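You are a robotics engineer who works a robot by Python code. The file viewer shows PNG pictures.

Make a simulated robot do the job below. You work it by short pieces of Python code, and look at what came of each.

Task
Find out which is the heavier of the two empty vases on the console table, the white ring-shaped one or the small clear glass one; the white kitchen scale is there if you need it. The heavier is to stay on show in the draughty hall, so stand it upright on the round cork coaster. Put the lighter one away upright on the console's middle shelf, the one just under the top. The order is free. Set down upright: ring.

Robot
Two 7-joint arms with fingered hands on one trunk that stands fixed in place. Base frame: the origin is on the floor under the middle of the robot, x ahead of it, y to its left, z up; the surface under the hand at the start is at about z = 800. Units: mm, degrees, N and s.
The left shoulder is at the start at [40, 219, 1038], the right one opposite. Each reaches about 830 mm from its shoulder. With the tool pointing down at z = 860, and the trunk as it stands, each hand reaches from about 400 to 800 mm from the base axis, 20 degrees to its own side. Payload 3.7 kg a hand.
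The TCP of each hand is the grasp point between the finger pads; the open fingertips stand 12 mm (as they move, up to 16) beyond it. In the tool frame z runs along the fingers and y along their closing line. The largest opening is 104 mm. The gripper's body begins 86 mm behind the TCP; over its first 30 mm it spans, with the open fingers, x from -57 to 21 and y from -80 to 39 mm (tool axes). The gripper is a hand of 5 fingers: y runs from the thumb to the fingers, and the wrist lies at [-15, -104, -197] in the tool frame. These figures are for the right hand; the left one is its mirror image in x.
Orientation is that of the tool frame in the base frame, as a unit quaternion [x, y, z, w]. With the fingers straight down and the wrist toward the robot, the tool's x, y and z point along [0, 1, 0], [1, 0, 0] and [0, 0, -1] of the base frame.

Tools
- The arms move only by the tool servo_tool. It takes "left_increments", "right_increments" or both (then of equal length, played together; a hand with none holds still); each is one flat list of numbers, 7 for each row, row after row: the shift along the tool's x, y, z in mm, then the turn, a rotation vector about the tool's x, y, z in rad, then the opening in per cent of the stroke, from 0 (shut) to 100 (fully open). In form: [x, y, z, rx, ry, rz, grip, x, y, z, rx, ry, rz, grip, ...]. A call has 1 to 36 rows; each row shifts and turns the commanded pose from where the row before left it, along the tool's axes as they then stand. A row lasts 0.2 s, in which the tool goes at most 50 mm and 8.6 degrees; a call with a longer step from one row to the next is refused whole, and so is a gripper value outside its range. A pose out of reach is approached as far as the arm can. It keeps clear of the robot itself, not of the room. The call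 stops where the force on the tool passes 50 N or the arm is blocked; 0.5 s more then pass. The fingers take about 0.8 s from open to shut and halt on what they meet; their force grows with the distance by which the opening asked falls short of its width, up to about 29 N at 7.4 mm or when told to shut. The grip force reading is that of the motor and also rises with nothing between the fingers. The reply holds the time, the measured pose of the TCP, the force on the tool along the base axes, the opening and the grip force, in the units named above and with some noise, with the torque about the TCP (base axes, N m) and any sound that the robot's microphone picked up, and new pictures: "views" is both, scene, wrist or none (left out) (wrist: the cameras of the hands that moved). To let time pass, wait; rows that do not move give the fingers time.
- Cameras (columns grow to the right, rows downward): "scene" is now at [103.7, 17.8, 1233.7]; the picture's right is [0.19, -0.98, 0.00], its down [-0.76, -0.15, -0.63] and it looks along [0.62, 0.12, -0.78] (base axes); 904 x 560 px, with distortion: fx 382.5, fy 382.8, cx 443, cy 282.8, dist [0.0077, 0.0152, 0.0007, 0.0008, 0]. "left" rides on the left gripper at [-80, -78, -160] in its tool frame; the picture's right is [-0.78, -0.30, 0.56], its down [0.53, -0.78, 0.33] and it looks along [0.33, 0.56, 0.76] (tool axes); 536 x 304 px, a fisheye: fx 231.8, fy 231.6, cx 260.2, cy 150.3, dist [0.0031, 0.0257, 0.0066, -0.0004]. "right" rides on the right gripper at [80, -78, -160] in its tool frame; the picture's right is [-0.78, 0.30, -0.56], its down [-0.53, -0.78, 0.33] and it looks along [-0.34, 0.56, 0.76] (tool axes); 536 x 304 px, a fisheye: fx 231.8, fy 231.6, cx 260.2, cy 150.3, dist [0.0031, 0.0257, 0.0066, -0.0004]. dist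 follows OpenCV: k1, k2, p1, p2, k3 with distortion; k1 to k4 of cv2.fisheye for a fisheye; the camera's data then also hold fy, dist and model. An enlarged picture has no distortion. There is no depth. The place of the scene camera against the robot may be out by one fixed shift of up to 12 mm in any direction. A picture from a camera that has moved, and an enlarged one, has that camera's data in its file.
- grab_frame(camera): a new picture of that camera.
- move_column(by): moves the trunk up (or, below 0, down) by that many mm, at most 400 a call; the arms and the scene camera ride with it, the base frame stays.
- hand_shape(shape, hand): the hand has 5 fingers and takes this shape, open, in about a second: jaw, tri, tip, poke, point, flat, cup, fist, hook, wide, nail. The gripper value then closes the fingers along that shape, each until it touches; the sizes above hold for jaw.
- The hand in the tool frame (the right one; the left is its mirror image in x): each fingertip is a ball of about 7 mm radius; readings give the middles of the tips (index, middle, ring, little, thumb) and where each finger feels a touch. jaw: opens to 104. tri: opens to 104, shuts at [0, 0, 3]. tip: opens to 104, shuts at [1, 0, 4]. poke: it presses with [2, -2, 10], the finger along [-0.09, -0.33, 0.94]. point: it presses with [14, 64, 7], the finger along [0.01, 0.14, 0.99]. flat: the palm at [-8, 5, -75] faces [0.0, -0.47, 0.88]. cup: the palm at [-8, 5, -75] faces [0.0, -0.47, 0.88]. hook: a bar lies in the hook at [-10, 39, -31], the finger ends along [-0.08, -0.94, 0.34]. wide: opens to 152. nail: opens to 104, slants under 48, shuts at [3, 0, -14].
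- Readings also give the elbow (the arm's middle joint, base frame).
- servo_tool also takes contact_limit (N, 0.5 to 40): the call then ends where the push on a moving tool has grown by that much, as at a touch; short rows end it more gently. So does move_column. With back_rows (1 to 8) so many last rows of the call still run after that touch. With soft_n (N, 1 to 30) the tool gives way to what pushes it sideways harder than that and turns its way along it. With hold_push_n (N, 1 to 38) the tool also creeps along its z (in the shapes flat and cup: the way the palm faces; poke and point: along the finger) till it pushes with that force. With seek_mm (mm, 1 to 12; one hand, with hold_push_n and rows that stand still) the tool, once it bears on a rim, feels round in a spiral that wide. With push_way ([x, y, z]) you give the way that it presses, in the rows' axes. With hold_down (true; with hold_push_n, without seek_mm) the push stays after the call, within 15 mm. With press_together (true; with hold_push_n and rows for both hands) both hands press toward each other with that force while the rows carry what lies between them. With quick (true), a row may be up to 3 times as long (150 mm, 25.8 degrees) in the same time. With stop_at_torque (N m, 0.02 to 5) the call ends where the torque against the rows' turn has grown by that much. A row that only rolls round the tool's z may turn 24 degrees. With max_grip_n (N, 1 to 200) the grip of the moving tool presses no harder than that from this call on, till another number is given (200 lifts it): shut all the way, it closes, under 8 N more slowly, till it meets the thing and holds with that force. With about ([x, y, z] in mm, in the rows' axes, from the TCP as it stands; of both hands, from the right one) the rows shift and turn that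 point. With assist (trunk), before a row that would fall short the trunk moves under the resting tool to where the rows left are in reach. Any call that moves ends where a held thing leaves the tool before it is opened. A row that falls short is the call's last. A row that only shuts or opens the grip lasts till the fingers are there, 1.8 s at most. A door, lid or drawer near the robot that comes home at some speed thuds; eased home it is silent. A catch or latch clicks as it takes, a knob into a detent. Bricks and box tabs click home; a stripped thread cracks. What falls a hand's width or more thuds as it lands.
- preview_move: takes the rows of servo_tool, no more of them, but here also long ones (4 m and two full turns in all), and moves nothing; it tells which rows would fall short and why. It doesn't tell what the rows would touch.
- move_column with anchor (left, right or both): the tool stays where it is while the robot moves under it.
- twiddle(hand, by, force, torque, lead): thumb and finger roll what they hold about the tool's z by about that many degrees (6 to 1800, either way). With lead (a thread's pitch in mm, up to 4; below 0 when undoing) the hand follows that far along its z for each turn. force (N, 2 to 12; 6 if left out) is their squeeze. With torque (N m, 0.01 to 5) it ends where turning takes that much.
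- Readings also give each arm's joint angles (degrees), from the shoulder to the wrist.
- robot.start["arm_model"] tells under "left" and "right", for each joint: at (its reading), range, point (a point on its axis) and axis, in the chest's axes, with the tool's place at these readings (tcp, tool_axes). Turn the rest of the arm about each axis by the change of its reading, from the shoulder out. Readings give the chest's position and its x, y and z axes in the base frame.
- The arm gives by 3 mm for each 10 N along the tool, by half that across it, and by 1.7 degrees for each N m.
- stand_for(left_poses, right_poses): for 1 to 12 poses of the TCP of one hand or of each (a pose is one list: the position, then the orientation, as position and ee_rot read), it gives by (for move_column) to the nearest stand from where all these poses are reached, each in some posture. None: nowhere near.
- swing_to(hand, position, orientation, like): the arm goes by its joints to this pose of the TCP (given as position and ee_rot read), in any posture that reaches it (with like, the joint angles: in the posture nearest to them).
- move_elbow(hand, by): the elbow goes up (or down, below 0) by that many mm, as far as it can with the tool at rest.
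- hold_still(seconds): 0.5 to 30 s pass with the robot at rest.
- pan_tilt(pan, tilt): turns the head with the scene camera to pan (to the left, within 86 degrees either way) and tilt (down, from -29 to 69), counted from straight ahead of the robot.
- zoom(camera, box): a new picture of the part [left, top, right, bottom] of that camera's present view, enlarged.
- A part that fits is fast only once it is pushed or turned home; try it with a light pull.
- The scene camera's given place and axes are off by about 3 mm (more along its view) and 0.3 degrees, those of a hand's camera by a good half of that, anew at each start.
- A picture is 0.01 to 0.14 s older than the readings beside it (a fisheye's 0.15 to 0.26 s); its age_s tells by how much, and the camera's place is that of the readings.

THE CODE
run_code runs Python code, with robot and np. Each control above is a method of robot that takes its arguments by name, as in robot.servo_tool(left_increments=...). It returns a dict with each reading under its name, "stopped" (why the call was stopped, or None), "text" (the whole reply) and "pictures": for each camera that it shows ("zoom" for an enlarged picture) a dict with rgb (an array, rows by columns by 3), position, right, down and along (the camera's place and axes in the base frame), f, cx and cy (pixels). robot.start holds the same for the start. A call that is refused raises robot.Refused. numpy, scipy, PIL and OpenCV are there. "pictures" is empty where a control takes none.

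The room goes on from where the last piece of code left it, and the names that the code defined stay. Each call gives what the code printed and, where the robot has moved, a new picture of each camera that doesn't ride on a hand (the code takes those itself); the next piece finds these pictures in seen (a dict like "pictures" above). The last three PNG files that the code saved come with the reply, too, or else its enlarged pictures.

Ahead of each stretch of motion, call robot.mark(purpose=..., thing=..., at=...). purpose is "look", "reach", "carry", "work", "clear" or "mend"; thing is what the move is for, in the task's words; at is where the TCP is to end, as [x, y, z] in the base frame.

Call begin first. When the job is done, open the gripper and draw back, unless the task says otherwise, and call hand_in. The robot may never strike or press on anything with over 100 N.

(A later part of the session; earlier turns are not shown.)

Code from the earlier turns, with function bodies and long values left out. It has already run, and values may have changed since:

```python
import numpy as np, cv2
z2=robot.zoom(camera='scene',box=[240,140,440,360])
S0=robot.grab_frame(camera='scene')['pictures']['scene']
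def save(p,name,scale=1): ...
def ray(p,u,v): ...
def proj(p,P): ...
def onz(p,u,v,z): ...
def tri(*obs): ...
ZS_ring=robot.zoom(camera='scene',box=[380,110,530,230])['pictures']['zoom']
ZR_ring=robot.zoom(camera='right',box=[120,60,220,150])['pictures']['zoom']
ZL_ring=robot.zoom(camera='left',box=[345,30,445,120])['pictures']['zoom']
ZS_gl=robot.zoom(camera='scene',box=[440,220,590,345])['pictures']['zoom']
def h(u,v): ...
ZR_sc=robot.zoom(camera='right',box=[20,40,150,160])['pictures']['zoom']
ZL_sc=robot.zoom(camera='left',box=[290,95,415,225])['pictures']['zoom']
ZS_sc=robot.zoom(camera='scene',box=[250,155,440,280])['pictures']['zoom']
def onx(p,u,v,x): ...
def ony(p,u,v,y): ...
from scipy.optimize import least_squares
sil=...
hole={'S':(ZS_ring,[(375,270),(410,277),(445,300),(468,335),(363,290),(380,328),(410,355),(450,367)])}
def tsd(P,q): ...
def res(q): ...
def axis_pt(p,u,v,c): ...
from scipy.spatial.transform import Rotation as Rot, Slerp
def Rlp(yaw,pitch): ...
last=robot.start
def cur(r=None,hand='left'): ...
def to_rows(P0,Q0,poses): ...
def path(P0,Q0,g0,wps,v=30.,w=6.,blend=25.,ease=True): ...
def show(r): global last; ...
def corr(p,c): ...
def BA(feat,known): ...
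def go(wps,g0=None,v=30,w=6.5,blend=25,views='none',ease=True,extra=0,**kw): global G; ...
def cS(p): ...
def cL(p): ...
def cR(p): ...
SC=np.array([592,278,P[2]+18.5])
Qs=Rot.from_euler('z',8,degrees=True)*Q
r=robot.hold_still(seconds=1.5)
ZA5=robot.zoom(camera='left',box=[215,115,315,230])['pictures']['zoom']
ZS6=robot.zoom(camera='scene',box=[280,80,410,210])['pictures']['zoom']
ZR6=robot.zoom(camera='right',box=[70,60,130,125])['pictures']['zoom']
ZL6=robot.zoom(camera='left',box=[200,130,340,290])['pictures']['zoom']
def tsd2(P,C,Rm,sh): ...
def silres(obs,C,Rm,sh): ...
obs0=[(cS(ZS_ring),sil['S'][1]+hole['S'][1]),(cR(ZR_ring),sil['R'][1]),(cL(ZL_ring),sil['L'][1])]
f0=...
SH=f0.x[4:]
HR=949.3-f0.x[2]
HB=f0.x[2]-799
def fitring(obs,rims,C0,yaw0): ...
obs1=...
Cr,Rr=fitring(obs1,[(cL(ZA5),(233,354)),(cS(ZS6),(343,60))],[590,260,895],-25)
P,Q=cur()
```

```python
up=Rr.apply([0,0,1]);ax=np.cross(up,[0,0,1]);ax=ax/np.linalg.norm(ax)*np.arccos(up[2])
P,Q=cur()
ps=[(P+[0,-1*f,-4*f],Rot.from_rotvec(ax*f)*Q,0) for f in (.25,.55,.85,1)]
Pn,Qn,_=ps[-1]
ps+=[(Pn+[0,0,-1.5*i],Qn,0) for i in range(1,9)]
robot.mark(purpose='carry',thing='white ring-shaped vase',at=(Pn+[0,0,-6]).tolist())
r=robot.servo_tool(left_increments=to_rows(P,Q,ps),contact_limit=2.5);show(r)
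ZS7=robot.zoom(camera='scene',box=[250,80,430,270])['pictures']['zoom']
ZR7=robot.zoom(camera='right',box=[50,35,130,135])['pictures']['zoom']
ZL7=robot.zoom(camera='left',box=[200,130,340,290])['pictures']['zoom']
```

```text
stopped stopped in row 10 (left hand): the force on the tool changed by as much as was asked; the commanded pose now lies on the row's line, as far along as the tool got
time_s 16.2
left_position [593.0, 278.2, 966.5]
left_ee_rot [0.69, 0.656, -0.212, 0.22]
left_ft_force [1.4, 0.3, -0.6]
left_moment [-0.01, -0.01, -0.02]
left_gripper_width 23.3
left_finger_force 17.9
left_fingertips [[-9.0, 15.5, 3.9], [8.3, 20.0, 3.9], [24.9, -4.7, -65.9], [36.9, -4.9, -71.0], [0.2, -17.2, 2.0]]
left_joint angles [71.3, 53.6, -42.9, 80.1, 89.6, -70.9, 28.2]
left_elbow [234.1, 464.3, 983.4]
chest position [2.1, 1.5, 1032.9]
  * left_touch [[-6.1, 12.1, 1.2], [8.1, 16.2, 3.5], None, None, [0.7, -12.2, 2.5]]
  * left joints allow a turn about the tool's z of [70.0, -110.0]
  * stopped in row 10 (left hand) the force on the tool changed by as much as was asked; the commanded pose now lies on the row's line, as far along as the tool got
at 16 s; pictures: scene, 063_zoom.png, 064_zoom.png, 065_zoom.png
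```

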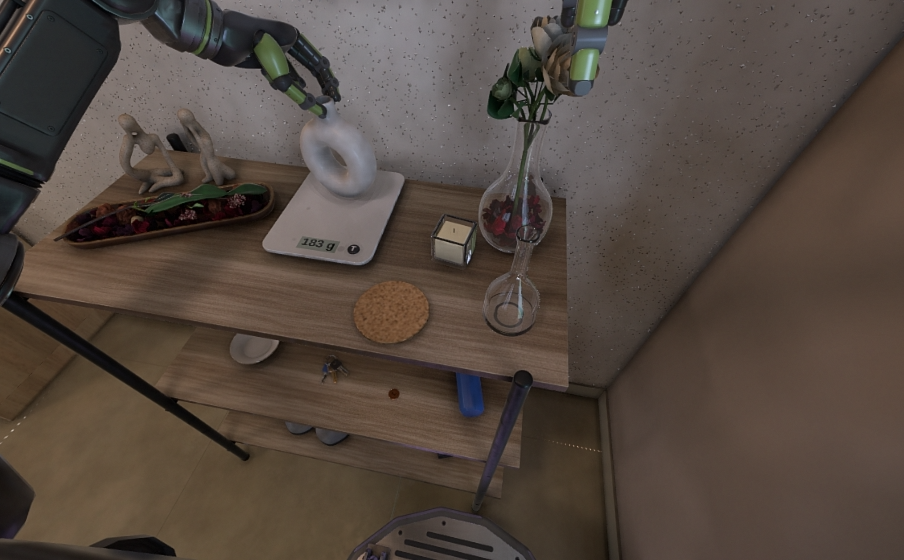

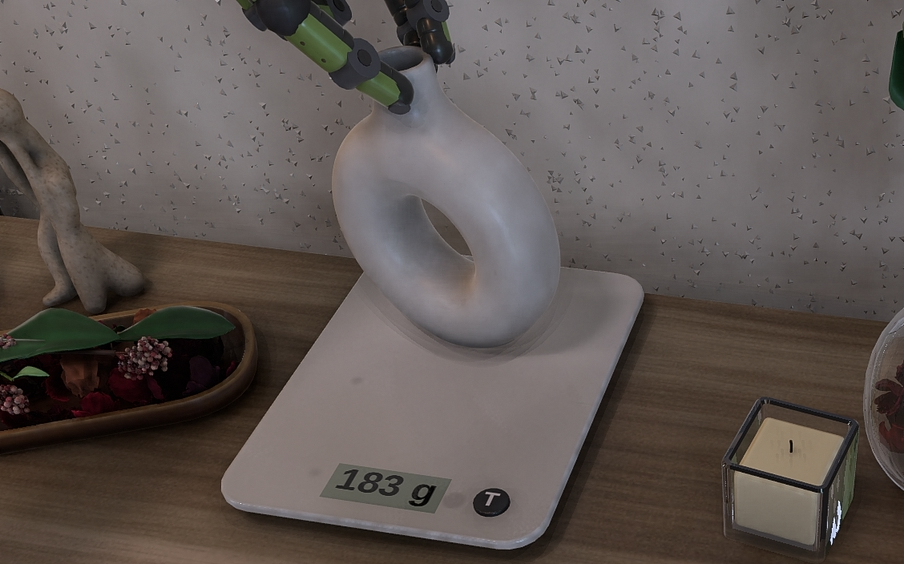

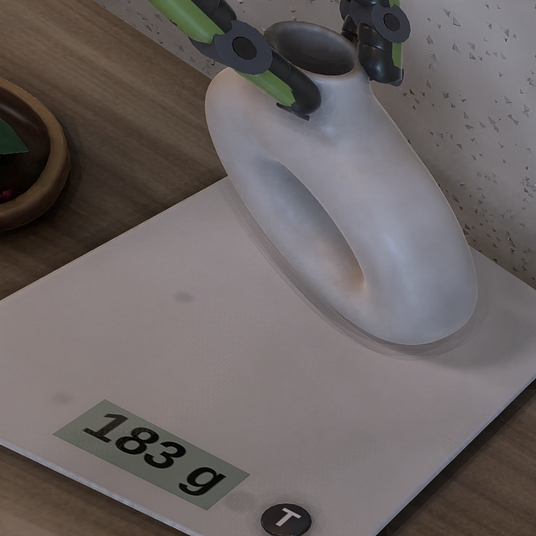

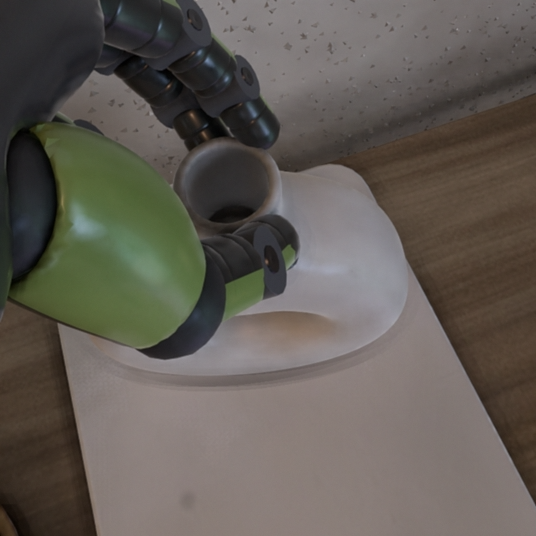

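```python
obs2=[(cS(ZS7),[(332,185),(337,148),(352,126),(470,118),(505,146),(538,192),(557,240),(558,275),(545,310),(520,337),(485,347),(445,338),(400,313),(362,270),(340,225),(420,198),(448,215),(466,243),(426,220),(450,247)]),
(cR(ZR7),[(205,108),(212,82),(215,145),(240,195),(280,255),(330,305),(375,334),(415,344),(455,333),(477,300),(472,255),(450,205),(420,160),(390,120)]),
(cL(ZL7),[(405,255),(408,295),(390,328),(350,351),(285,368),(215,374),(155,371),(110,359)])]
Cr,Rr=fitring(obs2,[(cL(ZL7),(227,183)),(cR(ZR7),(312,48))],[590,275,878],-18)
```

```text
centre [592.9 278.5 879.1] euler [ -3.2  -0.8 -15.1] up [0.001, 0.058, 0.998] tilt 3.3 rim [593.  283.7 969.2] base [592.8 275.1 819.1] rms 0.66
at 16 s; pictures: none, as the robot has not moved
```

```python
P,Q=cur()
P1=P+[0,-6,-1];Q1=Rot.from_euler('x',2.5,degrees=True)*Q
back=P1+[-3,22,58]
robot.mark(purpose='clear',thing='white ring-shaped vase',at=back.tolist())
ps=[(P+[0,-3,-.5],Rot.from_euler('x',1.2,degrees=True)*Q,0),(P1,Q1,0),(P1,Q1,34),(P1,Q1,58)]+path(P1,Q1,58,[(back,Q1,62)],v=22)
r=robot.servo_tool(left_increments=to_rows(P,Q,ps));G=62;show(r)
ZS8=robot.zoom(camera='scene',box=[250,80,430,270])['pictures']['zoom']
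ZR8=robot.zoom(camera='right',box=[50,35,130,135])['pictures']['zoom']
ZL8=robot.zoom(camera='left',box=[200,150,360,300])['pictures']['zoom']
```

```text
stopped None
time_s 19.5
left_position [587.5, 293.1, 1022.6]
left_ee_rot [0.694, 0.661, -0.197, 0.207]
left_ft_force [-0.1, 0.6, -0.1]
left_moment [0.05, 0.03, 0.0]
left_gripper_width 61.9
left_finger_force 0.0
left_fingertips [[-9.4, 39.2, 4.2], [8.7, 38.5, 4.6], [25.3, -7.1, -55.2], [35.5, -8.1, -60.5], [-1.3, -38.9, 2.3]]
left_joint angles [79.9, 51.9, -42.4, 75.8, 88.5, -79.3, 27.7]
left_elbow [245.9, 462.3, 1013.0]
chest position [2.0, 1.4, 1032.9]
  * left joints allow a turn about the tool's z of [70.0, -100.0]
at 19 s; pictures: scene, 068_zoom.png, 069_zoom.png, 070_zoom.png
```

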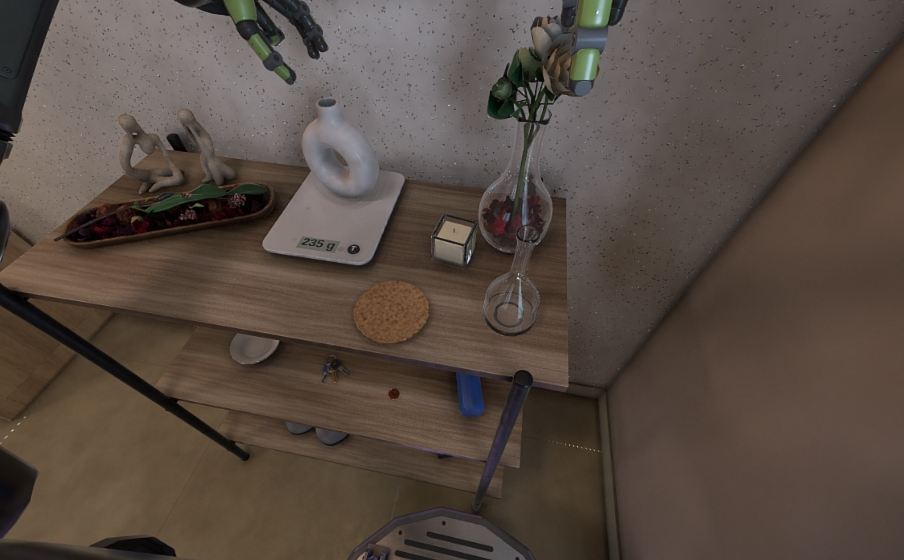

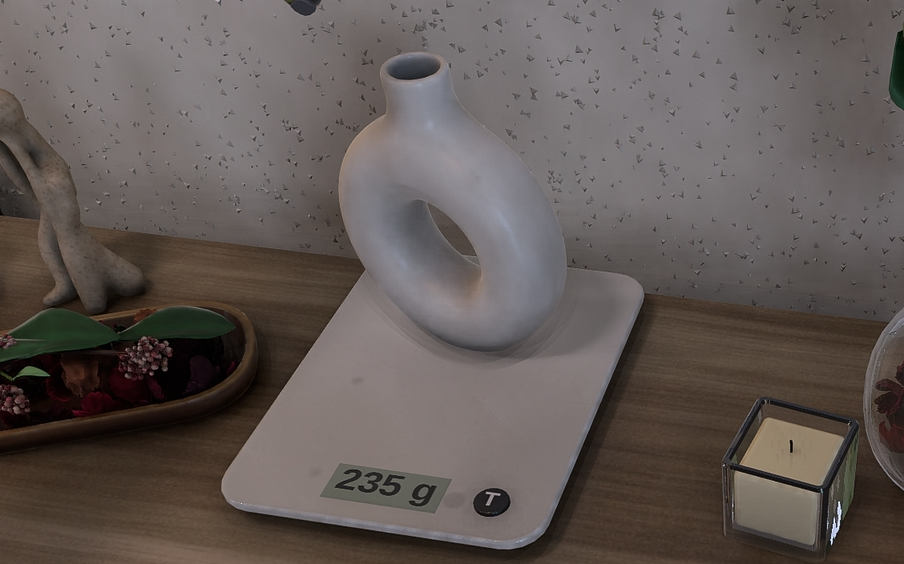

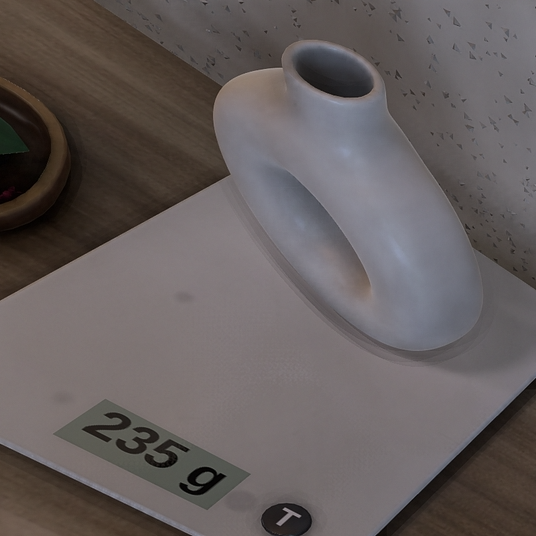

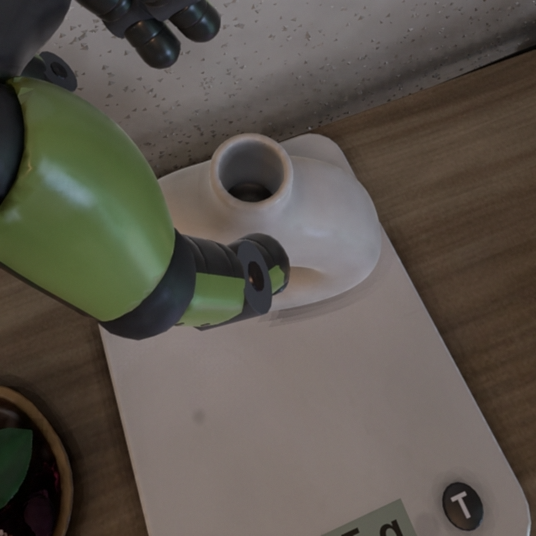

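```python
obs3=[(cS(ZS8),[(339,190),(343,155),(358,131),(480,124),(515,155),(546,198),(563,240),(566,278),(553,313),(527,341),(490,351),(450,341),(405,315),(368,273),(347,230),(428,202),(455,220),(472,245),(434,225),(456,250)]),
(cR(ZR8),[(214,112),(222,87),(250,71),(224,153),(250,205),(288,263),(336,312),(380,340),(422,350),(462,337),(483,302),(478,258),(457,210),(428,167),(398,127)]),
(cL(ZL8),[(380,232),(376,268),(350,291),(310,303),(345,172),(310,159),(190,168)])]
Cr,Rr=fitring(obs3,[(cL(ZL8),(252,170)),(cR(ZR8),(333,70)),(cS(ZS8),(414,68))],[590,275,878],-18)
gc=np.array([403,-12.8])
for p,pts in [(cS(ZS_gl),[(452,72),(560,85),(457,115),(529,135),(443,190),(514,200),(430,243),(500,258),(380,267),(530,298),(345,293),(548,325),(325,325),(557,355),(315,360),(558,390),(308,400),(552,425),(305,430),(543,465)])]:
    print([axis_pt(p,*uv,gc) for uv in pts])
Zg=robot.zoom(camera='scene',box=[465,215,565,345])['pictures']['zoom']
im=Zg['rgb'].copy()
for z,rad in [(799,33),(825,33),(850,33),(860,30),(890,9),(949,12)]:
    a=np.linspace(0,2*np.pi,60);uv=proj(cS(Zg),np.c_[gc[0]+rad*np.cos(a),gc[1]+rad*np.sin(a),np.full(60,z)])
    for u in uv: cv2.circle(im,tuple(int(round(x)) for x in u),1,(0,255,0),-1)
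save(im,'g.png')
print('candle corners',[onz(cS(ZS_gl),*uv,853) for uv in [(74,80),(232,122),(279,20)]])
print('coaster',onz(cS(S0),392,313,803),[onz(cS(S0),*uv,803) for uv in [(355,313),(429,313),(395,282),(390,344)]])
```

```text
centre [593.4 275.6 876. ] euler [ -0.1  -0.2 -14.9] up [-0.003, 0.002, 1.0] tilt 0.2 rim [593.1 275.7 966.2] base [593.6 275.5 815.9] rms 0.76
[(np.float64(948.7), np.float64(12.2)), (np.float64(951.6), np.float64(12.2)), (np.float64(935.2), np.float64(9.0)), (np.float64(933.7), np.float64(8.4)), (np.float64(908.7), np.float64(8.5)), (np.float64(910.8), np.float64(8.9)), (np.float64(888.1), np.float64(8.8)), (np.float64(888.5), np.float64(9.3)), (np.float64(875.4), np.float64(20.3)), (np.float64(876.9), np.float64(19.3)), (np.float64(862.9), np.float64(28.2)), (np.float64(869.0), np.float64(25.7)), (np.float64(848.1), np.float64(32.3)), (np.float64(858.6), np.float64(30.3)), (np.float64(831.5), np.float64(33.6)), (np.float64(844.6), np.float64(33.5)), (np.float64(811.5), np.float64(33.9)), (np.float64(828.8), np.float64(35.0)), (np.float64(795.7), np.float64(33.5)), (np.float64(809.2), np.float64(36.3))]
candle corners [array([478.7, 106.8, 853. ]), array([470.4,  56.2, 853. ]), array([517.6,  48.4, 853. ])]
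coaster [378.3 140.3 803. ] [array([368.8, 189. , 803. ]), array([387.8,  91.5, 803. ]), array([430.6, 150.5, 803. ]), array([332.2, 129.9, 803. ])]
at 19 s; pictures: g.png
```

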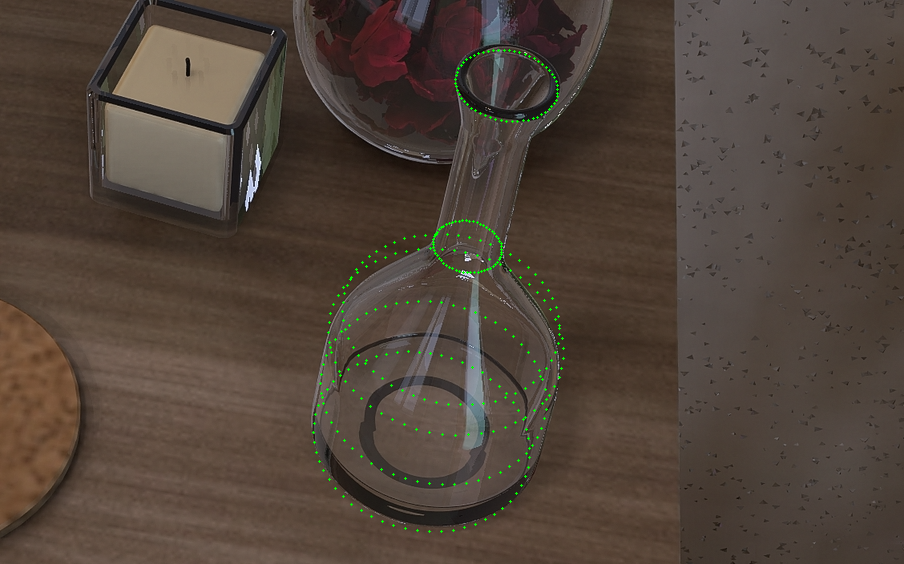

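```python
Qg=Rlp(-68,45)
CG=np.array([403,-12.8,825.]);TGg=CG-Qg.apply([0,0,2.0])
pre=TGg-Qg.apply([0,0,75])
P,Q=cur()
wps=[((500,215,1008),Rlp(-84,52),75),(pre,Qg,90)]
ps=path(P,Q,G,wps,v=32,w=6,blend=40)
print(robot.preview_move(left_increments=to_rows(P,Q,ps+path(pre,Qg,90,[(TGg,Qg,90)])))['text'])
robot.mark(purpose='reach',thing='small clear glass vase',at=TGg.tolist())
r=go(wps,v=32,w=6,blend=40)
r=robot.hold_still(seconds=2);show(r);tare2=np.array(r['left_mean force'])
B1=robot.grab_frame(camera='left')['pictures']['left'];save(B1,'B1.png',2)
```

```text
left hand would fall short: row 11, 12, 13 (row 11: joint 4 at its end (1 is at the shoulder); short by 27.0 mm and 2.0 degrees; another posture of the arm reaches the last pose; with assist the robot looks for a place from which the rows are in reach)
left fingertips at the last pose, as now bent (base frame): [[442.0, -4.0, 830.0], [437.0, 8.0, 818.0], [374.0, 40.0, 848.0], [369.0, 51.0, 845.0], [367.0, -27.0, 825.0]]
stopped None
time_s 22.2
left_position [412.3, 83.1, 911.0]
left_ee_rot [0.548, 0.751, -0.215, 0.299]
left_ft_force [0.2, -0.9, -0.1]
left_moment [0.03, -0.01, 0.01]
left_gripper_width 89.9
left_finger_force 0.1
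left_fingertips [[-9.5, 52.2, 4.2], [7.3, 53.5, 3.4], [25.3, -7.1, -55.2], [35.5, -8.1, -60.5], [-0.7, -54.0, 3.4]]
left_joint angles [59.2, 51.7, -52.9, 144.0, 42.0, -81.6, 112.6]
left_elbow [228.4, 459.1, 933.1]
chest position [1.4, 0.7, 1031.7]
  * left hand out of reach, approached as far as the arm can row 11 (row 11: joint 4 at its end (1 is at the shoulder); short by 27.0 mm and 2.0 degrees)
  * left joints allow a turn about the tool's z of [60.0, -70.0]
rows 13 target [382.6  37.7 879.4] err [29.7 45.4 31.6] deg 4.5
stopped None
time_s 24.2
left_position [412.6, 83.1, 911.0]
left_ee_rot [0.548, 0.751, -0.215, 0.299]
left_ft_force [-0.9, 0.2, 0.1]
left_moment [0.0, 0.01, 0.01]
left_gripper_width 89.9
left_finger_force 0.2
left_fingertips [[-9.5, 52.2, 4.2], [7.3, 53.5, 3.4], [25.3, -7.1, -55.2], [35.5, -8.1, -60.5], [-0.7, -54.0, 3.4]]
left_joint angles [59.2, 51.7, -52.8, 143.9, 42.1, -81.6, 112.6]
left_elbow [228.4, 459.1, 933.1]
chest position [1.5, 0.6, 1031.6]
  * left_mean force [0.11, -0.08, 0.1]
  * right_mean force [-0.05, 0.0, -0.3]
at 24 s; pictures: scene, B1.png
```

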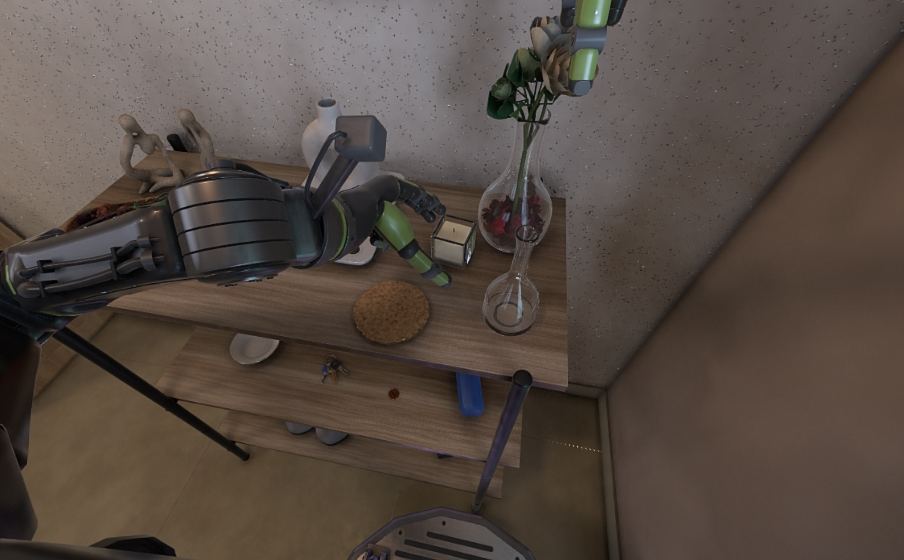

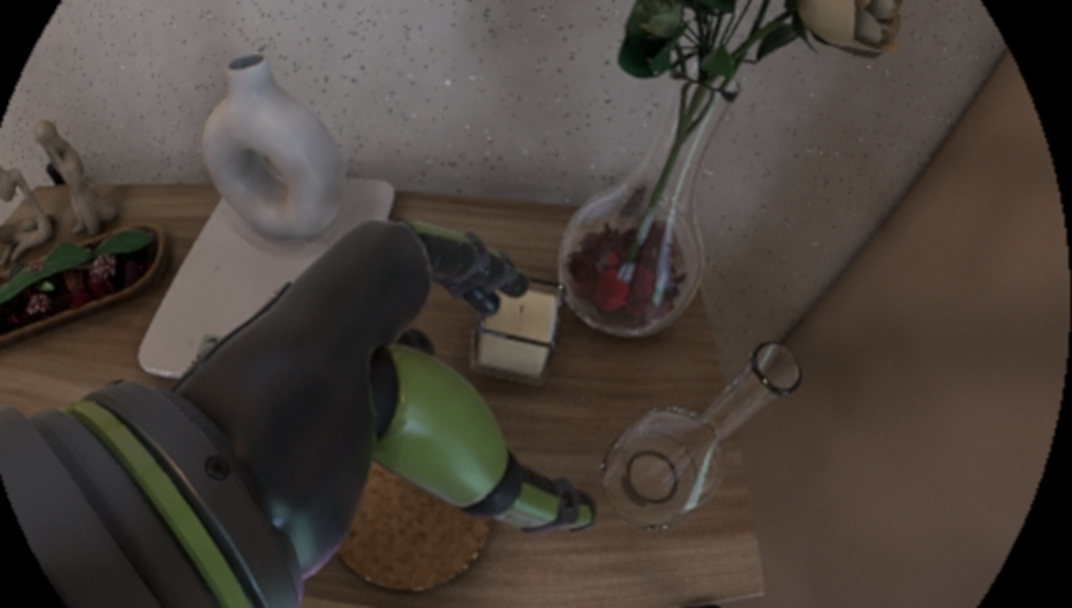

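```python
ZB=robot.zoom(camera='left',box=[280,160,410,275])['pictures']['zoom']
print(proj(cL(ZB),[[403.6,-12.9,949.1],[402.2,-12.7,802.7]]))
def wd(P,Q,sh=np.array([40,218.3,1032.5])): return np.linalg.norm(np.array(P)+Q.apply([15,-104,-197])-sh)
P,Q=cur();print('now',wd(P,Q))
Qg=Rlp(-85,45);TGg=CG-Qg.apply([0,0,2.0]);pre=TGg-Qg.apply([0,0,60])
wps=[(pre,Qg,90),(TGg,Qg,88)]
ps=path(P,Q,90,wps,v=20,w=5,blend=12)
print([round(wd(p,q)) for p,q,g in ps])
print(robot.preview_move(left_increments=to_rows(P,Q,ps))['text'])
for p,q,g in ps: print(p,p+q.apply([8.5,60,4]),p+q.apply([0,-60,3]))
```

```text
[[380.5 116.7]
 [154.3 301.7]]
now 230.30886525080945
[232, 236, 242, 250, 256, 264, 270, 273]
every row is in reach
left fingertips at the last pose, as now bent (base frame): [[454.0, -18.0, 830.0], [454.0, -6.0, 818.0], [389.0, 42.0, 848.0], [387.0, 54.0, 844.0], [348.0, -21.0, 825.0]]
[410.7  75.6 905. ] [467.4  95.5 896.4] [353.6  57.1 902.6]
[406.8  60.7 892.9] [464.7  76.7 884.2] [348.7  45.8 890.6]
[403.   45.7 880.8] [461.8  57.9 872. ] [344.   34.6 878.6]
[400.   30.9 868.4] [459.5  39.3 859.6] [340.4  23.6 866.3]
[400.4  16.9 854.8] [459.9  25.3 846. ] [340.8   9.6 852.7]
[401.6   3.1 841. ] [461.1  11.5 832.1] [342.   -4.2 838.9]
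[402.5  -6.6 831.3] [461.9   1.8 822.4] [342.9 -13.9 829.1]
[402.9 -11.4 826.4] [462.4  -3.  817.6] [343.3 -18.7 824.3]
at 24 s; pictures: scene, 078_zoom.png
```

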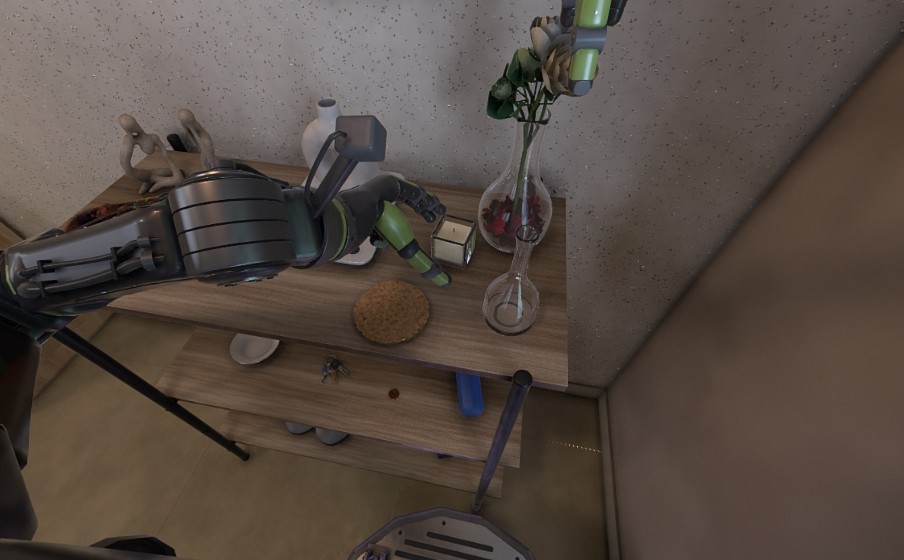

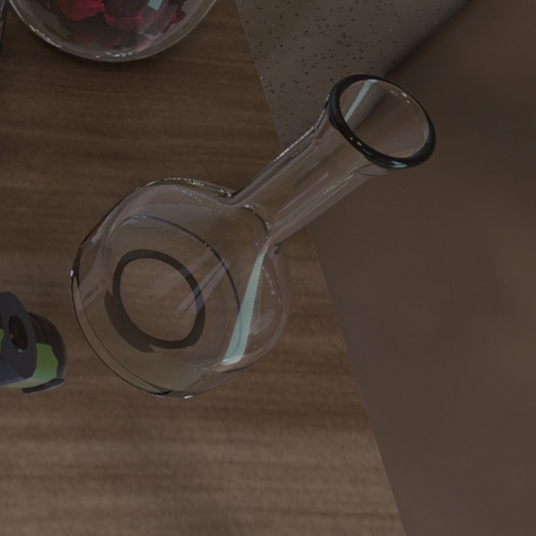

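```python
def go(wps,g0=None,v=30,w=6.5,blend=25,views='none',ease=True,extra=0,**kw):
    global G
    P0,Q0=cur()
    ps=path(P0,Q0,G if g0 is None else g0,wps,v=v,w=w,blend=blend,ease=ease)
    ps+= [ps[-1]]*extra
    assert len(ps)<=36,len(ps)
    rows=to_rows(P0,Q0,ps)
    t=robot.preview_move(left_increments=rows)['text']
    if not t.startswith('every row is in reach'):
        print('NOT MOVED:',t,[round(wd(p,q)) for p,q,g in ps]);return None
    r=robot.servo_tool(left_increments=rows,views=views,**kw)
    G=wps[-1][2];show(r);print('rows',len(ps),'target',np.array(wps[-1][0]),'err',cur()[0]-np.array(wps[-1][0]),'deg',np.degrees((wps[-1][1].inv()*cur()[1]).magnitude()).round(2))
    return r
G=90
robot.mark(purpose='reach',thing='small clear glass vase',at=TGg.tolist())
r=go([(TGg+[-2,38,54],Qg,90),(TGg+[1,1,0],Qg,88)],v=20,w=5,blend=12)
ZB2=robot.zoom(camera='left',box=[200,90,400,280])['pictures']['zoom']
ZS9=robot.zoom(camera='scene',box=[410,200,590,360])['pictures']['zoom']
ZR9=robot.zoom(camera='right',box=[110,175,215,275])['pictures']['zoom']
```

```text
stopped None
time_s 26.9
left_position [402.7, -12.9, 827.0]
left_ee_rot [0.623, 0.681, -0.262, 0.282]
left_ft_force [0.5, -0.6, 0.2]
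left_moment [-0.02, 0.0, -0.03]
left_gripper_width 89.8
left_finger_force 0.0
left_fingertips [[-7.8, 52.2, 3.6], [7.3, 53.5, 3.4], [25.3, -7.1, -55.2], [35.5, -8.1, -60.5], [-0.7, -54.0, 3.4]]
left_joint angles [49.1, 38.8, -64.7, 134.8, 25.7, -69.1, 106.1]
left_elbow [241.6, 401.6, 868.5]
chest position [1.6, 0.8, 1031.4]
  * left joints allow a turn about the tool's z of [360.0, -80.0]
rows 9 target [403.9 -10.4 826.4] err [-1.2 -2.5  0.6] deg 0.42
at 27 s; pictures: scene, 083_zoom.png, 084_zoom.png, 085_zoom.png
```

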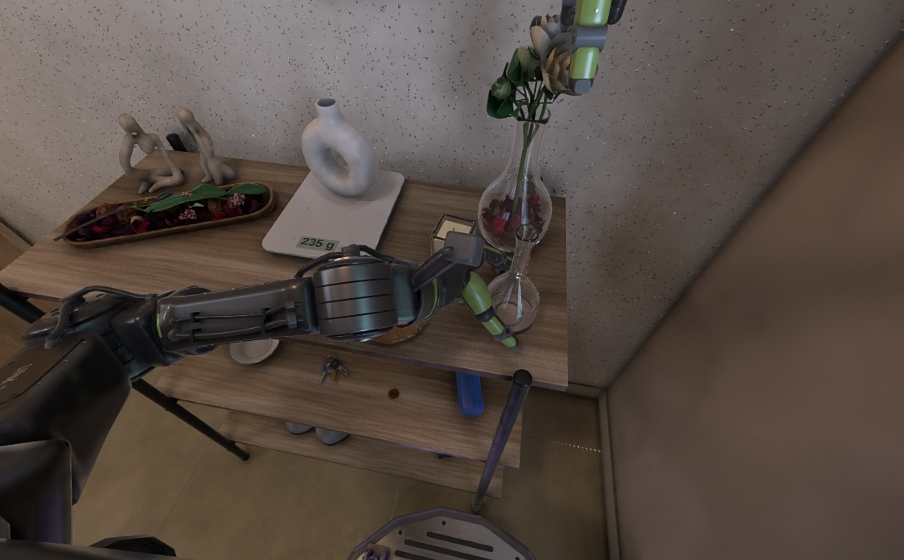

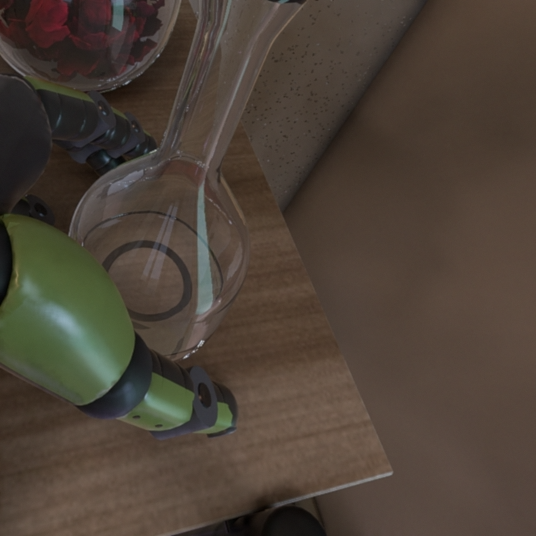

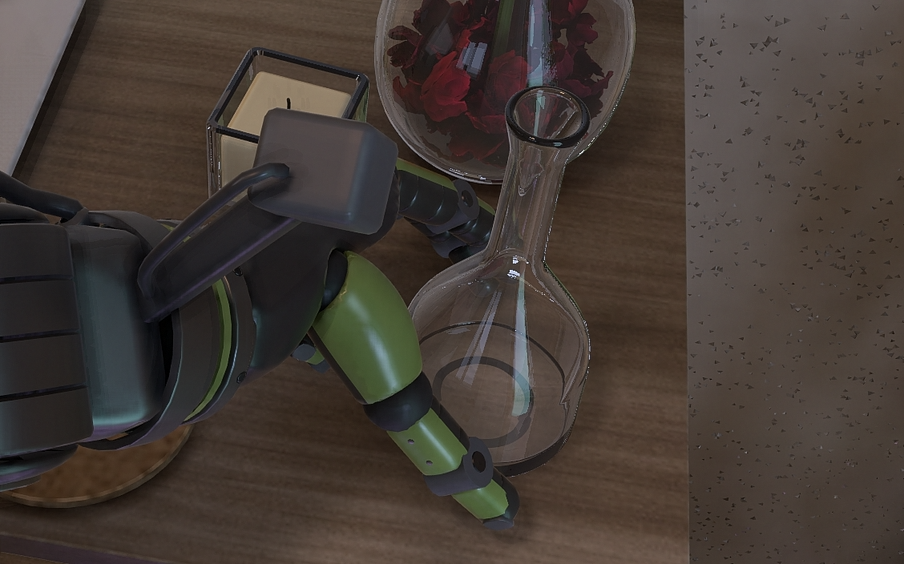

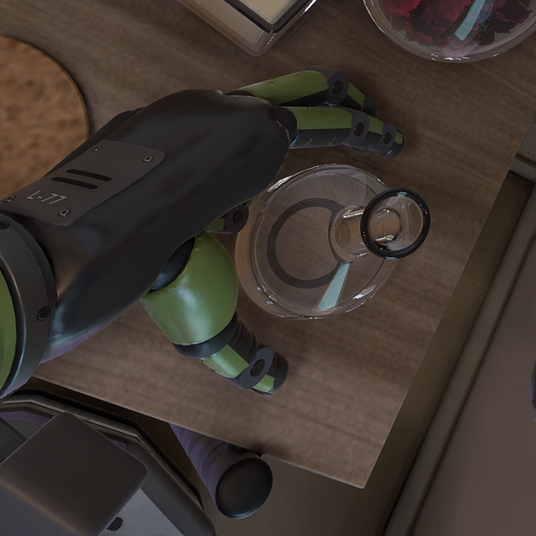

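```python
r=robot.servo_tool(left_increments=[0,0,0,0,0,0,72, 0,0,0,0,0,0,0, 0,0,0,0,0,0,0, 0,0,0,0,0,0,0],max_grip_n=15);G=0;show(r)
ZB3=robot.zoom(camera='left',box=[200,90,400,280])['pictures']['zoom']
ZR10=robot.zoom(camera='right',box=[110,175,215,275])['pictures']['zoom']
```

```text
stopped None
time_s 29.0
left_position [402.7, -13.0, 826.9]
left_ee_rot [0.623, 0.681, -0.262, 0.282]
left_ft_force [0.7, -0.2, -0.3]
left_moment [0.0, -0.03, 0.0]
left_gripper_width 59.6
left_finger_force 14.9
left_fingertips [[-7.8, 37.3, 4.1], [9.6, 39.4, 4.5], [24.8, -7.5, -60.3], [35.4, -9.4, -65.3], [-0.4, -37.0, 2.7]]
left_joint angles [49.1, 38.8, -64.7, 134.8, 25.7, -69.1, 106.1]
left_elbow [241.6, 401.6, 868.5]
chest position [1.6, 0.7, 1031.4]
  * left_mean force [0.13, -0.09, 0.19]
  * left_touch [[-8.2, 32.2, 3.9], [8.8, 34.8, 3.6], None, None, [0.0, -31.7, 5.4]]
  * right_mean force [-0.05, -0.19, -0.1]
  * left joints allow a turn about the tool's z of [360.0, -80.0]
at 29 s; pictures: scene, 088_zoom.png, 089_zoom.png
```

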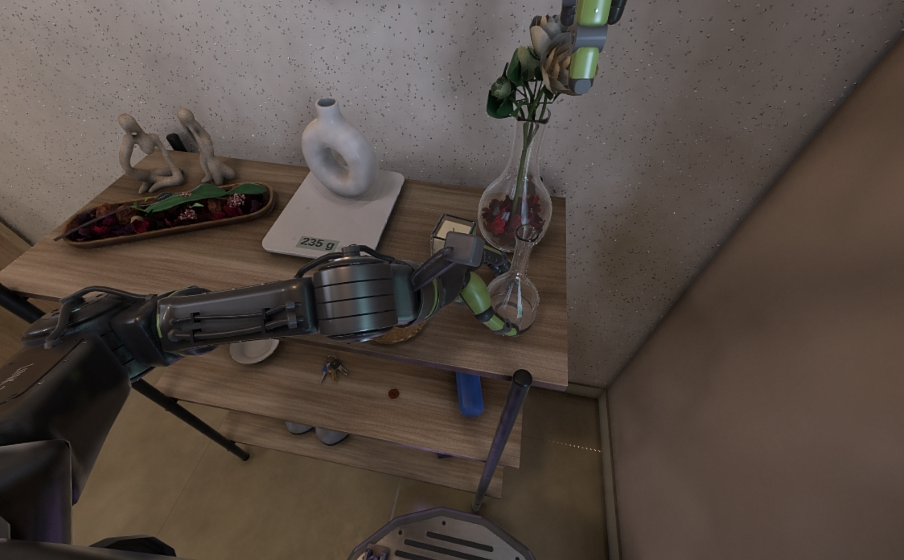

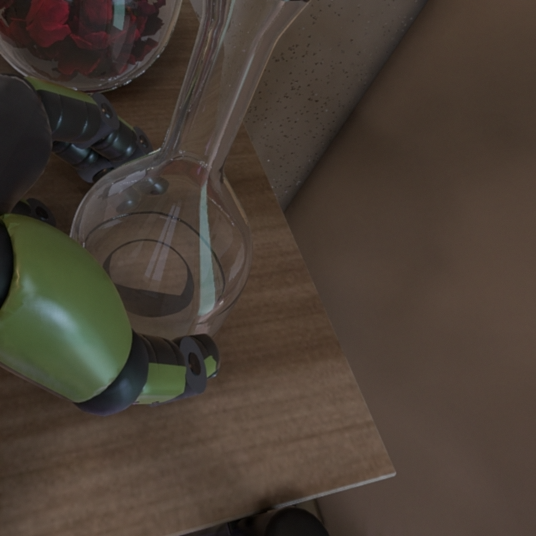

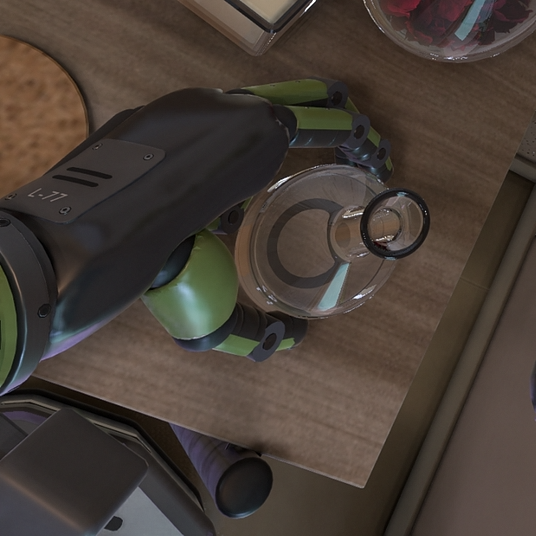

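```python
P,Q=cur();Pg_gl=P.copy();Qg_gl=Q
def yawed(Q,d): return Rot.from_euler('z',d,degrees=True)*Q
H=np.array([398,110,880.])
robot.mark(purpose='carry',thing='small clear glass vase',at=H.tolist())
r=go([(P+[-1,4,42],yawed(Q,-2),0),(H,yawed(Q,-13),0)],v=22,w=5,blend=16)
r=robot.hold_still(seconds=2.5);show(r)
ZB4=robot.zoom(camera='left',box=[200,90,400,280])['pictures']['zoom']
```

```text
stopped None
time_s 31.8
left_position [396.5, 111.3, 880.6]
left_ee_rot [0.694, 0.609, -0.29, 0.251]
left_ft_force [-0.2, 0.3, -0.4]
left_moment [-0.02, 0.02, 0.0]
left_gripper_width 59.7
left_finger_force 14.8
left_fingertips [[-7.8, 37.3, 4.1], [9.6, 39.4, 4.5], [25.3, -5.3, -64.9], [37.5, -6.8, -70.0], [0.9, -37.7, 3.3]]
left_joint angles [54.3, 70.1, -55.2, 133.3, 72.4, -43.6, 70.8]
left_elbow [145.1, 509.9, 970.6]
chest position [1.9, 2.0, 1033.2]
  * left_touch [[-8.1, 32.7, 3.7], [10.0, 33.3, 3.7], None, None, [0.2, -32.2, 4.5]]
  * left joints allow a turn about the tool's z of [20.0, -120.0]
rows 9 target [398. 110. 880.] err [-1.5  1.3  0.6] deg 0.49
stopped None
time_s 34.3
left_position [396.6, 111.3, 880.5]
left_ee_rot [0.694, 0.609, -0.29, 0.251]
left_ft_force [-0.1, 0.2, -1.7]
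left_moment [-0.01, 0.01, 0.01]
left_gripper_width 59.6
left_finger_force 15.2
left_fingertips [[-8.9, 36.9, 3.8], [9.6, 39.4, 4.5], [24.7, -4.5, -66.3], [37.1, -5.3, -71.5], [0.9, -37.7, 3.3]]
left_joint angles [54.3, 70.1, -55.2, 133.3, 72.4, -43.6, 70.9]
left_elbow [145.1, 509.9, 970.6]
chest position [1.9, 2.0, 1033.2]
  * left_mean force [-0.02, 0.28, -1.68]
  * left_touch [[-7.7, 31.0, 4.4], [9.9, 33.7, 4.3], None, None, [1.2, -32.2, 3.2]]
  * right_mean force [-0.09, 0.01, -0.13]
at 34 s; pictures: scene, 094_zoom.png
```

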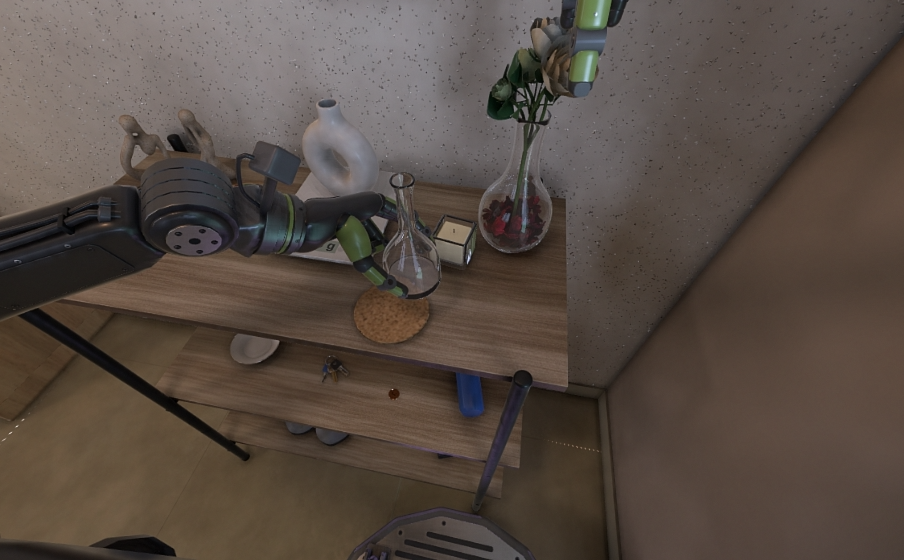

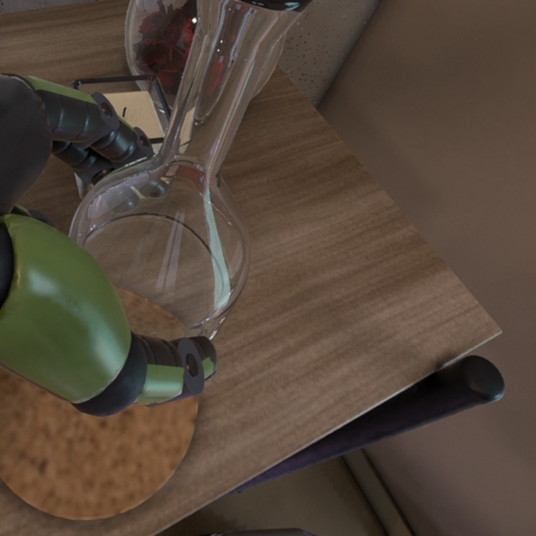

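```python
print('leaf tip',tri((cS(ZS_sc),105,175),(cR(ZR_sc),178,177),(cL(ZL_sc),22,339)))
print('tray end',tri((cS(ZS_sc),135,190),(cR(ZR_sc),201,180),(cL(ZL_sc),57,360)))
print('berries',tri((cS(z2['pictures']['zoom']),192,160),(cR(ZR_sc),70,170),(cL(ZL_sc),12,412)))
print('scale edge',[onz(cS(ZS_sc),*uv,816.5) for uv in [(90,395),(180,260),(300,82),(110,440),(520,498)]])
P,Q=cur()
# glass axis in the tool frame
gl_tool=Qg_gl.inv().apply(np.array([403.2,-12.8,799])-Pg_gl);print(gl_tool)
Qsc=yawed(Qg_gl,-20)
TS=np.array([497,316,816.])-Qsc.apply(gl_tool);print(TS)
for pt in [(45,-5,-35),(45,-5,-70),(57,0,-86),(58,-40,-129),(17,62,-30)]: print(pt,TS+Qsc.apply(pt))
```

```text
leaf tip (array([559.3, 403.4, 821.2]), [0.1, 1.1, 1.1])
tray end (array([547.6, 385.5, 828.3]), [2.4, 15.8, 15.1])
berries (array([515.8, 424.6, 834.6]), [1.8, 2.1, 1.3])
scale edge [array([456.6, 358.8, 816.5]), array([525.3, 359.3, 816.5]), array([633. , 359.4, 816.5]), array([438.8, 342.7, 816.5]), array([440.4, 203.4, 816.5])]
[19.9  0.7 19.5]
[496.5 316.  843.9]
(45, -5, -35) [506.3 371.9 836.6]
(45, -5, -70) [512.8 395.9 861.2]
(57, 0, -86) [522.8 413.7 863.9]
(58, -40, -129) [492.5 454.2 893.7]
(17, 62, -30) [565.  332.  852.6]
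at 34 s; pictures: none, as the robot has not moved
```

```python
robot.mark(purpose='carry',thing='small clear glass vase',at=TS.tolist())
r=go([((445,270,882),yawed(Qg_gl,-18),0),(TS+[-6,-2,30],Qsc,0),(TS+[0,0,7],Qsc,0)],v=26,w=5,blend=16)
def touch_down(n=8,step=1.5,lim=2.2,dxy=(0,0)):
    P,Q=cur()
    ps=[(P+[dxy[0]*min(1,i/2),dxy[1]*min(1,i/2),-step*i],Q,0) for i in range(1,n+1)]
    r=robot.servo_tool(left_increments=to_rows(P,Q,ps),contact_limit=lim);show(r);return r
if r is not None and not r['stopped']:
    r=touch_down()
ZS11=robot.zoom(camera='scene',box=[220,90,430,280])['pictures']['zoom']
ZR11=robot.zoom(camera='right',box=[20,35,130,145])['pictures']['zoom']
ZL11=robot.zoom(camera='left',box=[200,90,400,280])['pictures']['zoom']
```

```text
stopped None
time_s 37.2
left_position [498.0, 314.6, 850.2]
left_ee_rot [0.733, 0.559, -0.31, 0.233]
left_ft_force [0.6, 0.6, -1.6]
left_moment [-0.02, -0.01, 0.01]
left_gripper_width 59.6
left_finger_force 15.7
left_fingertips [[-8.9, 36.9, 3.8], [9.6, 39.4, 4.5], [24.7, -4.5, -66.3], [37.1, -5.3, -71.5], [0.9, -37.7, 3.3]]
left_joint angles [51.6, 69.9, -48.8, 83.8, 124.2, -60.1, -2.5]
left_elbow [143.1, 510.6, 969.8]
chest position [0.9, 2.0, 1035.2]
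  * left_touch [[-8.2, 32.6, 3.6], [10.3, 33.7, 4.5], None, None, [1.3, -31.7, 3.8]]
  * left joints allow a turn about the tool's z of [70.0, -140.0]
rows 12 target [496.5 316.  850.9] err [ 1.5 -1.4 -0.7] deg 0.55
stopped stopped in row 6 (left hand): the force on the tool changed by as much as was asked; the commanded pose now lies on the row's line, as far along as the tool got
time_s 39.0
left_position [498.7, 314.9, 845.3]
left_ee_rot [0.733, 0.559, -0.309, 0.233]
left_ft_force [0.9, 0.1, 0.4]
left_moment [0.01, -0.06, 0.0]
left_gripper_width 59.1
left_finger_force 15.2
left_fingertips [[-8.9, 36.9, 3.8], [9.6, 39.4, 4.5], [24.7, -4.5, -66.3], [37.1, -5.3, -71.5], [-0.5, -36.9, 2.7]]
left_joint angles [51.1, 69.6, -48.7, 83.4, 124.1, -59.8, -3.0]
left_elbow [145.7, 512.5, 965.5]
chest position [0.7, 2.0, 1035.1]
  * left_touch [[-8.1, 32.2, 3.6], [9.0, 33.7, 3.6], None, None, [-0.5, -32.1, 4.3]]
  * left joints allow a turn about the tool's z of [70.0, -140.0]
  * stopped in row 6 (left hand) the force on the tool changed by as much as was asked; the commanded pose now lies on the row's line, as far along as the tool got
at 39 s; pictures: scene, 099_zoom.png, 100_zoom.png, 101_zoom.png
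```

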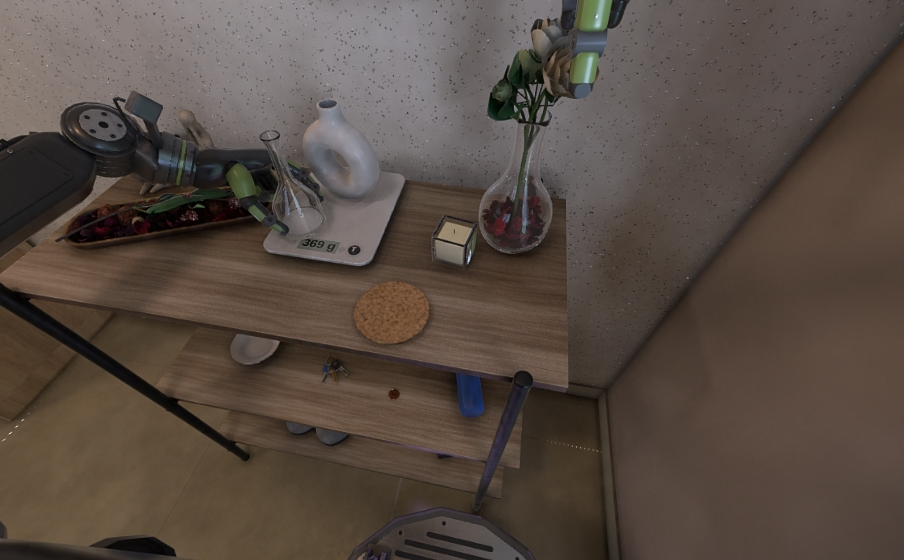

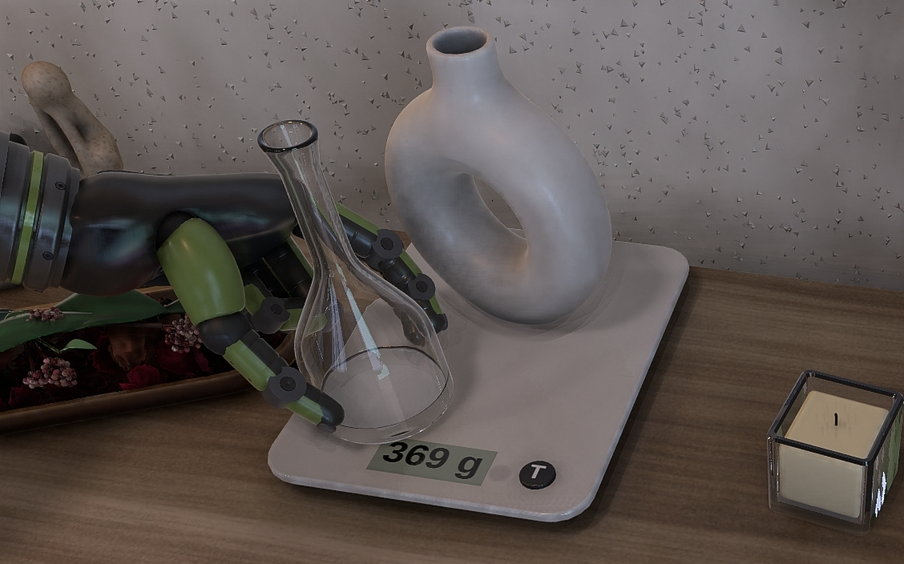

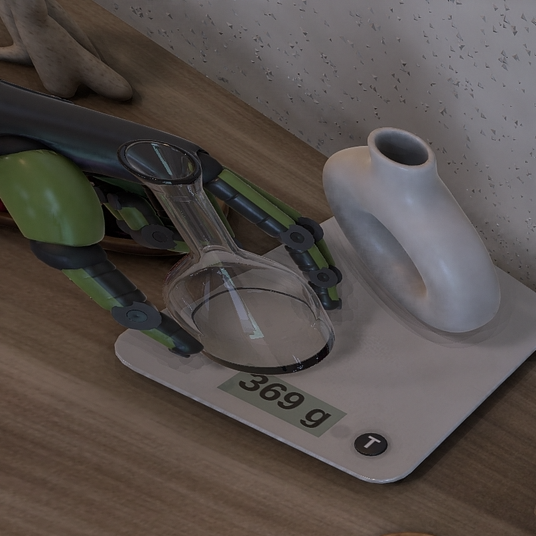

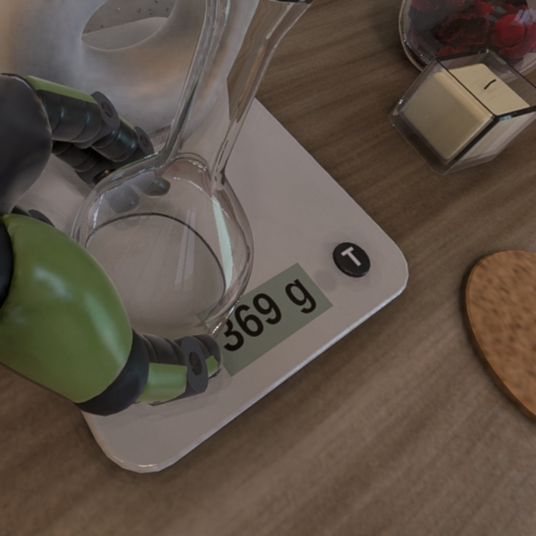

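```python
robot.mark(purpose='work',thing='small clear glass vase on the kitchen scale',at=cur()[0].tolist())
r=robot.servo_tool(left_increments=[0,0,0,0,0,0,75]+[0,0,0,0,0,0,75]*5);G=75;show(r)
ZS12=robot.zoom(camera='scene',box=[250,170,400,280])['pictures']['zoom']
ZR12=robot.zoom(camera='right',box=[20,35,130,145])['pictures']['zoom']
```

```text
stopped None
time_s 41.6
left_position [497.9, 314.5, 846.9]
left_ee_rot [0.733, 0.56, -0.31, 0.231]
left_ft_force [0.5, -0.6, -0.1]
left_moment [-0.01, 0.02, 0.04]
left_gripper_width 79.0
left_finger_force 0.2
left_fingertips [[-8.9, 46.1, 3.8], [9.8, 45.9, 4.6], [24.5, -7.2, -55.4], [36.4, -7.8, -62.7], [-0.8, -47.5, 3.5]]
left_joint angles [51.2, 69.6, -48.7, 83.3, 124.2, -60.0, -3.0]
left_elbow [145.7, 512.5, 965.5]
chest position [0.7, 1.9, 1035.2]
  * left_mean force [0.02, 0.08, 0.07]
  * right_mean force [-0.02, -0.03, 0.14]
  * left joints allow a turn about the tool's z of [70.0, -140.0]
at 42 s; pictures: scene, 104_zoom.png, 105_zoom.png
```

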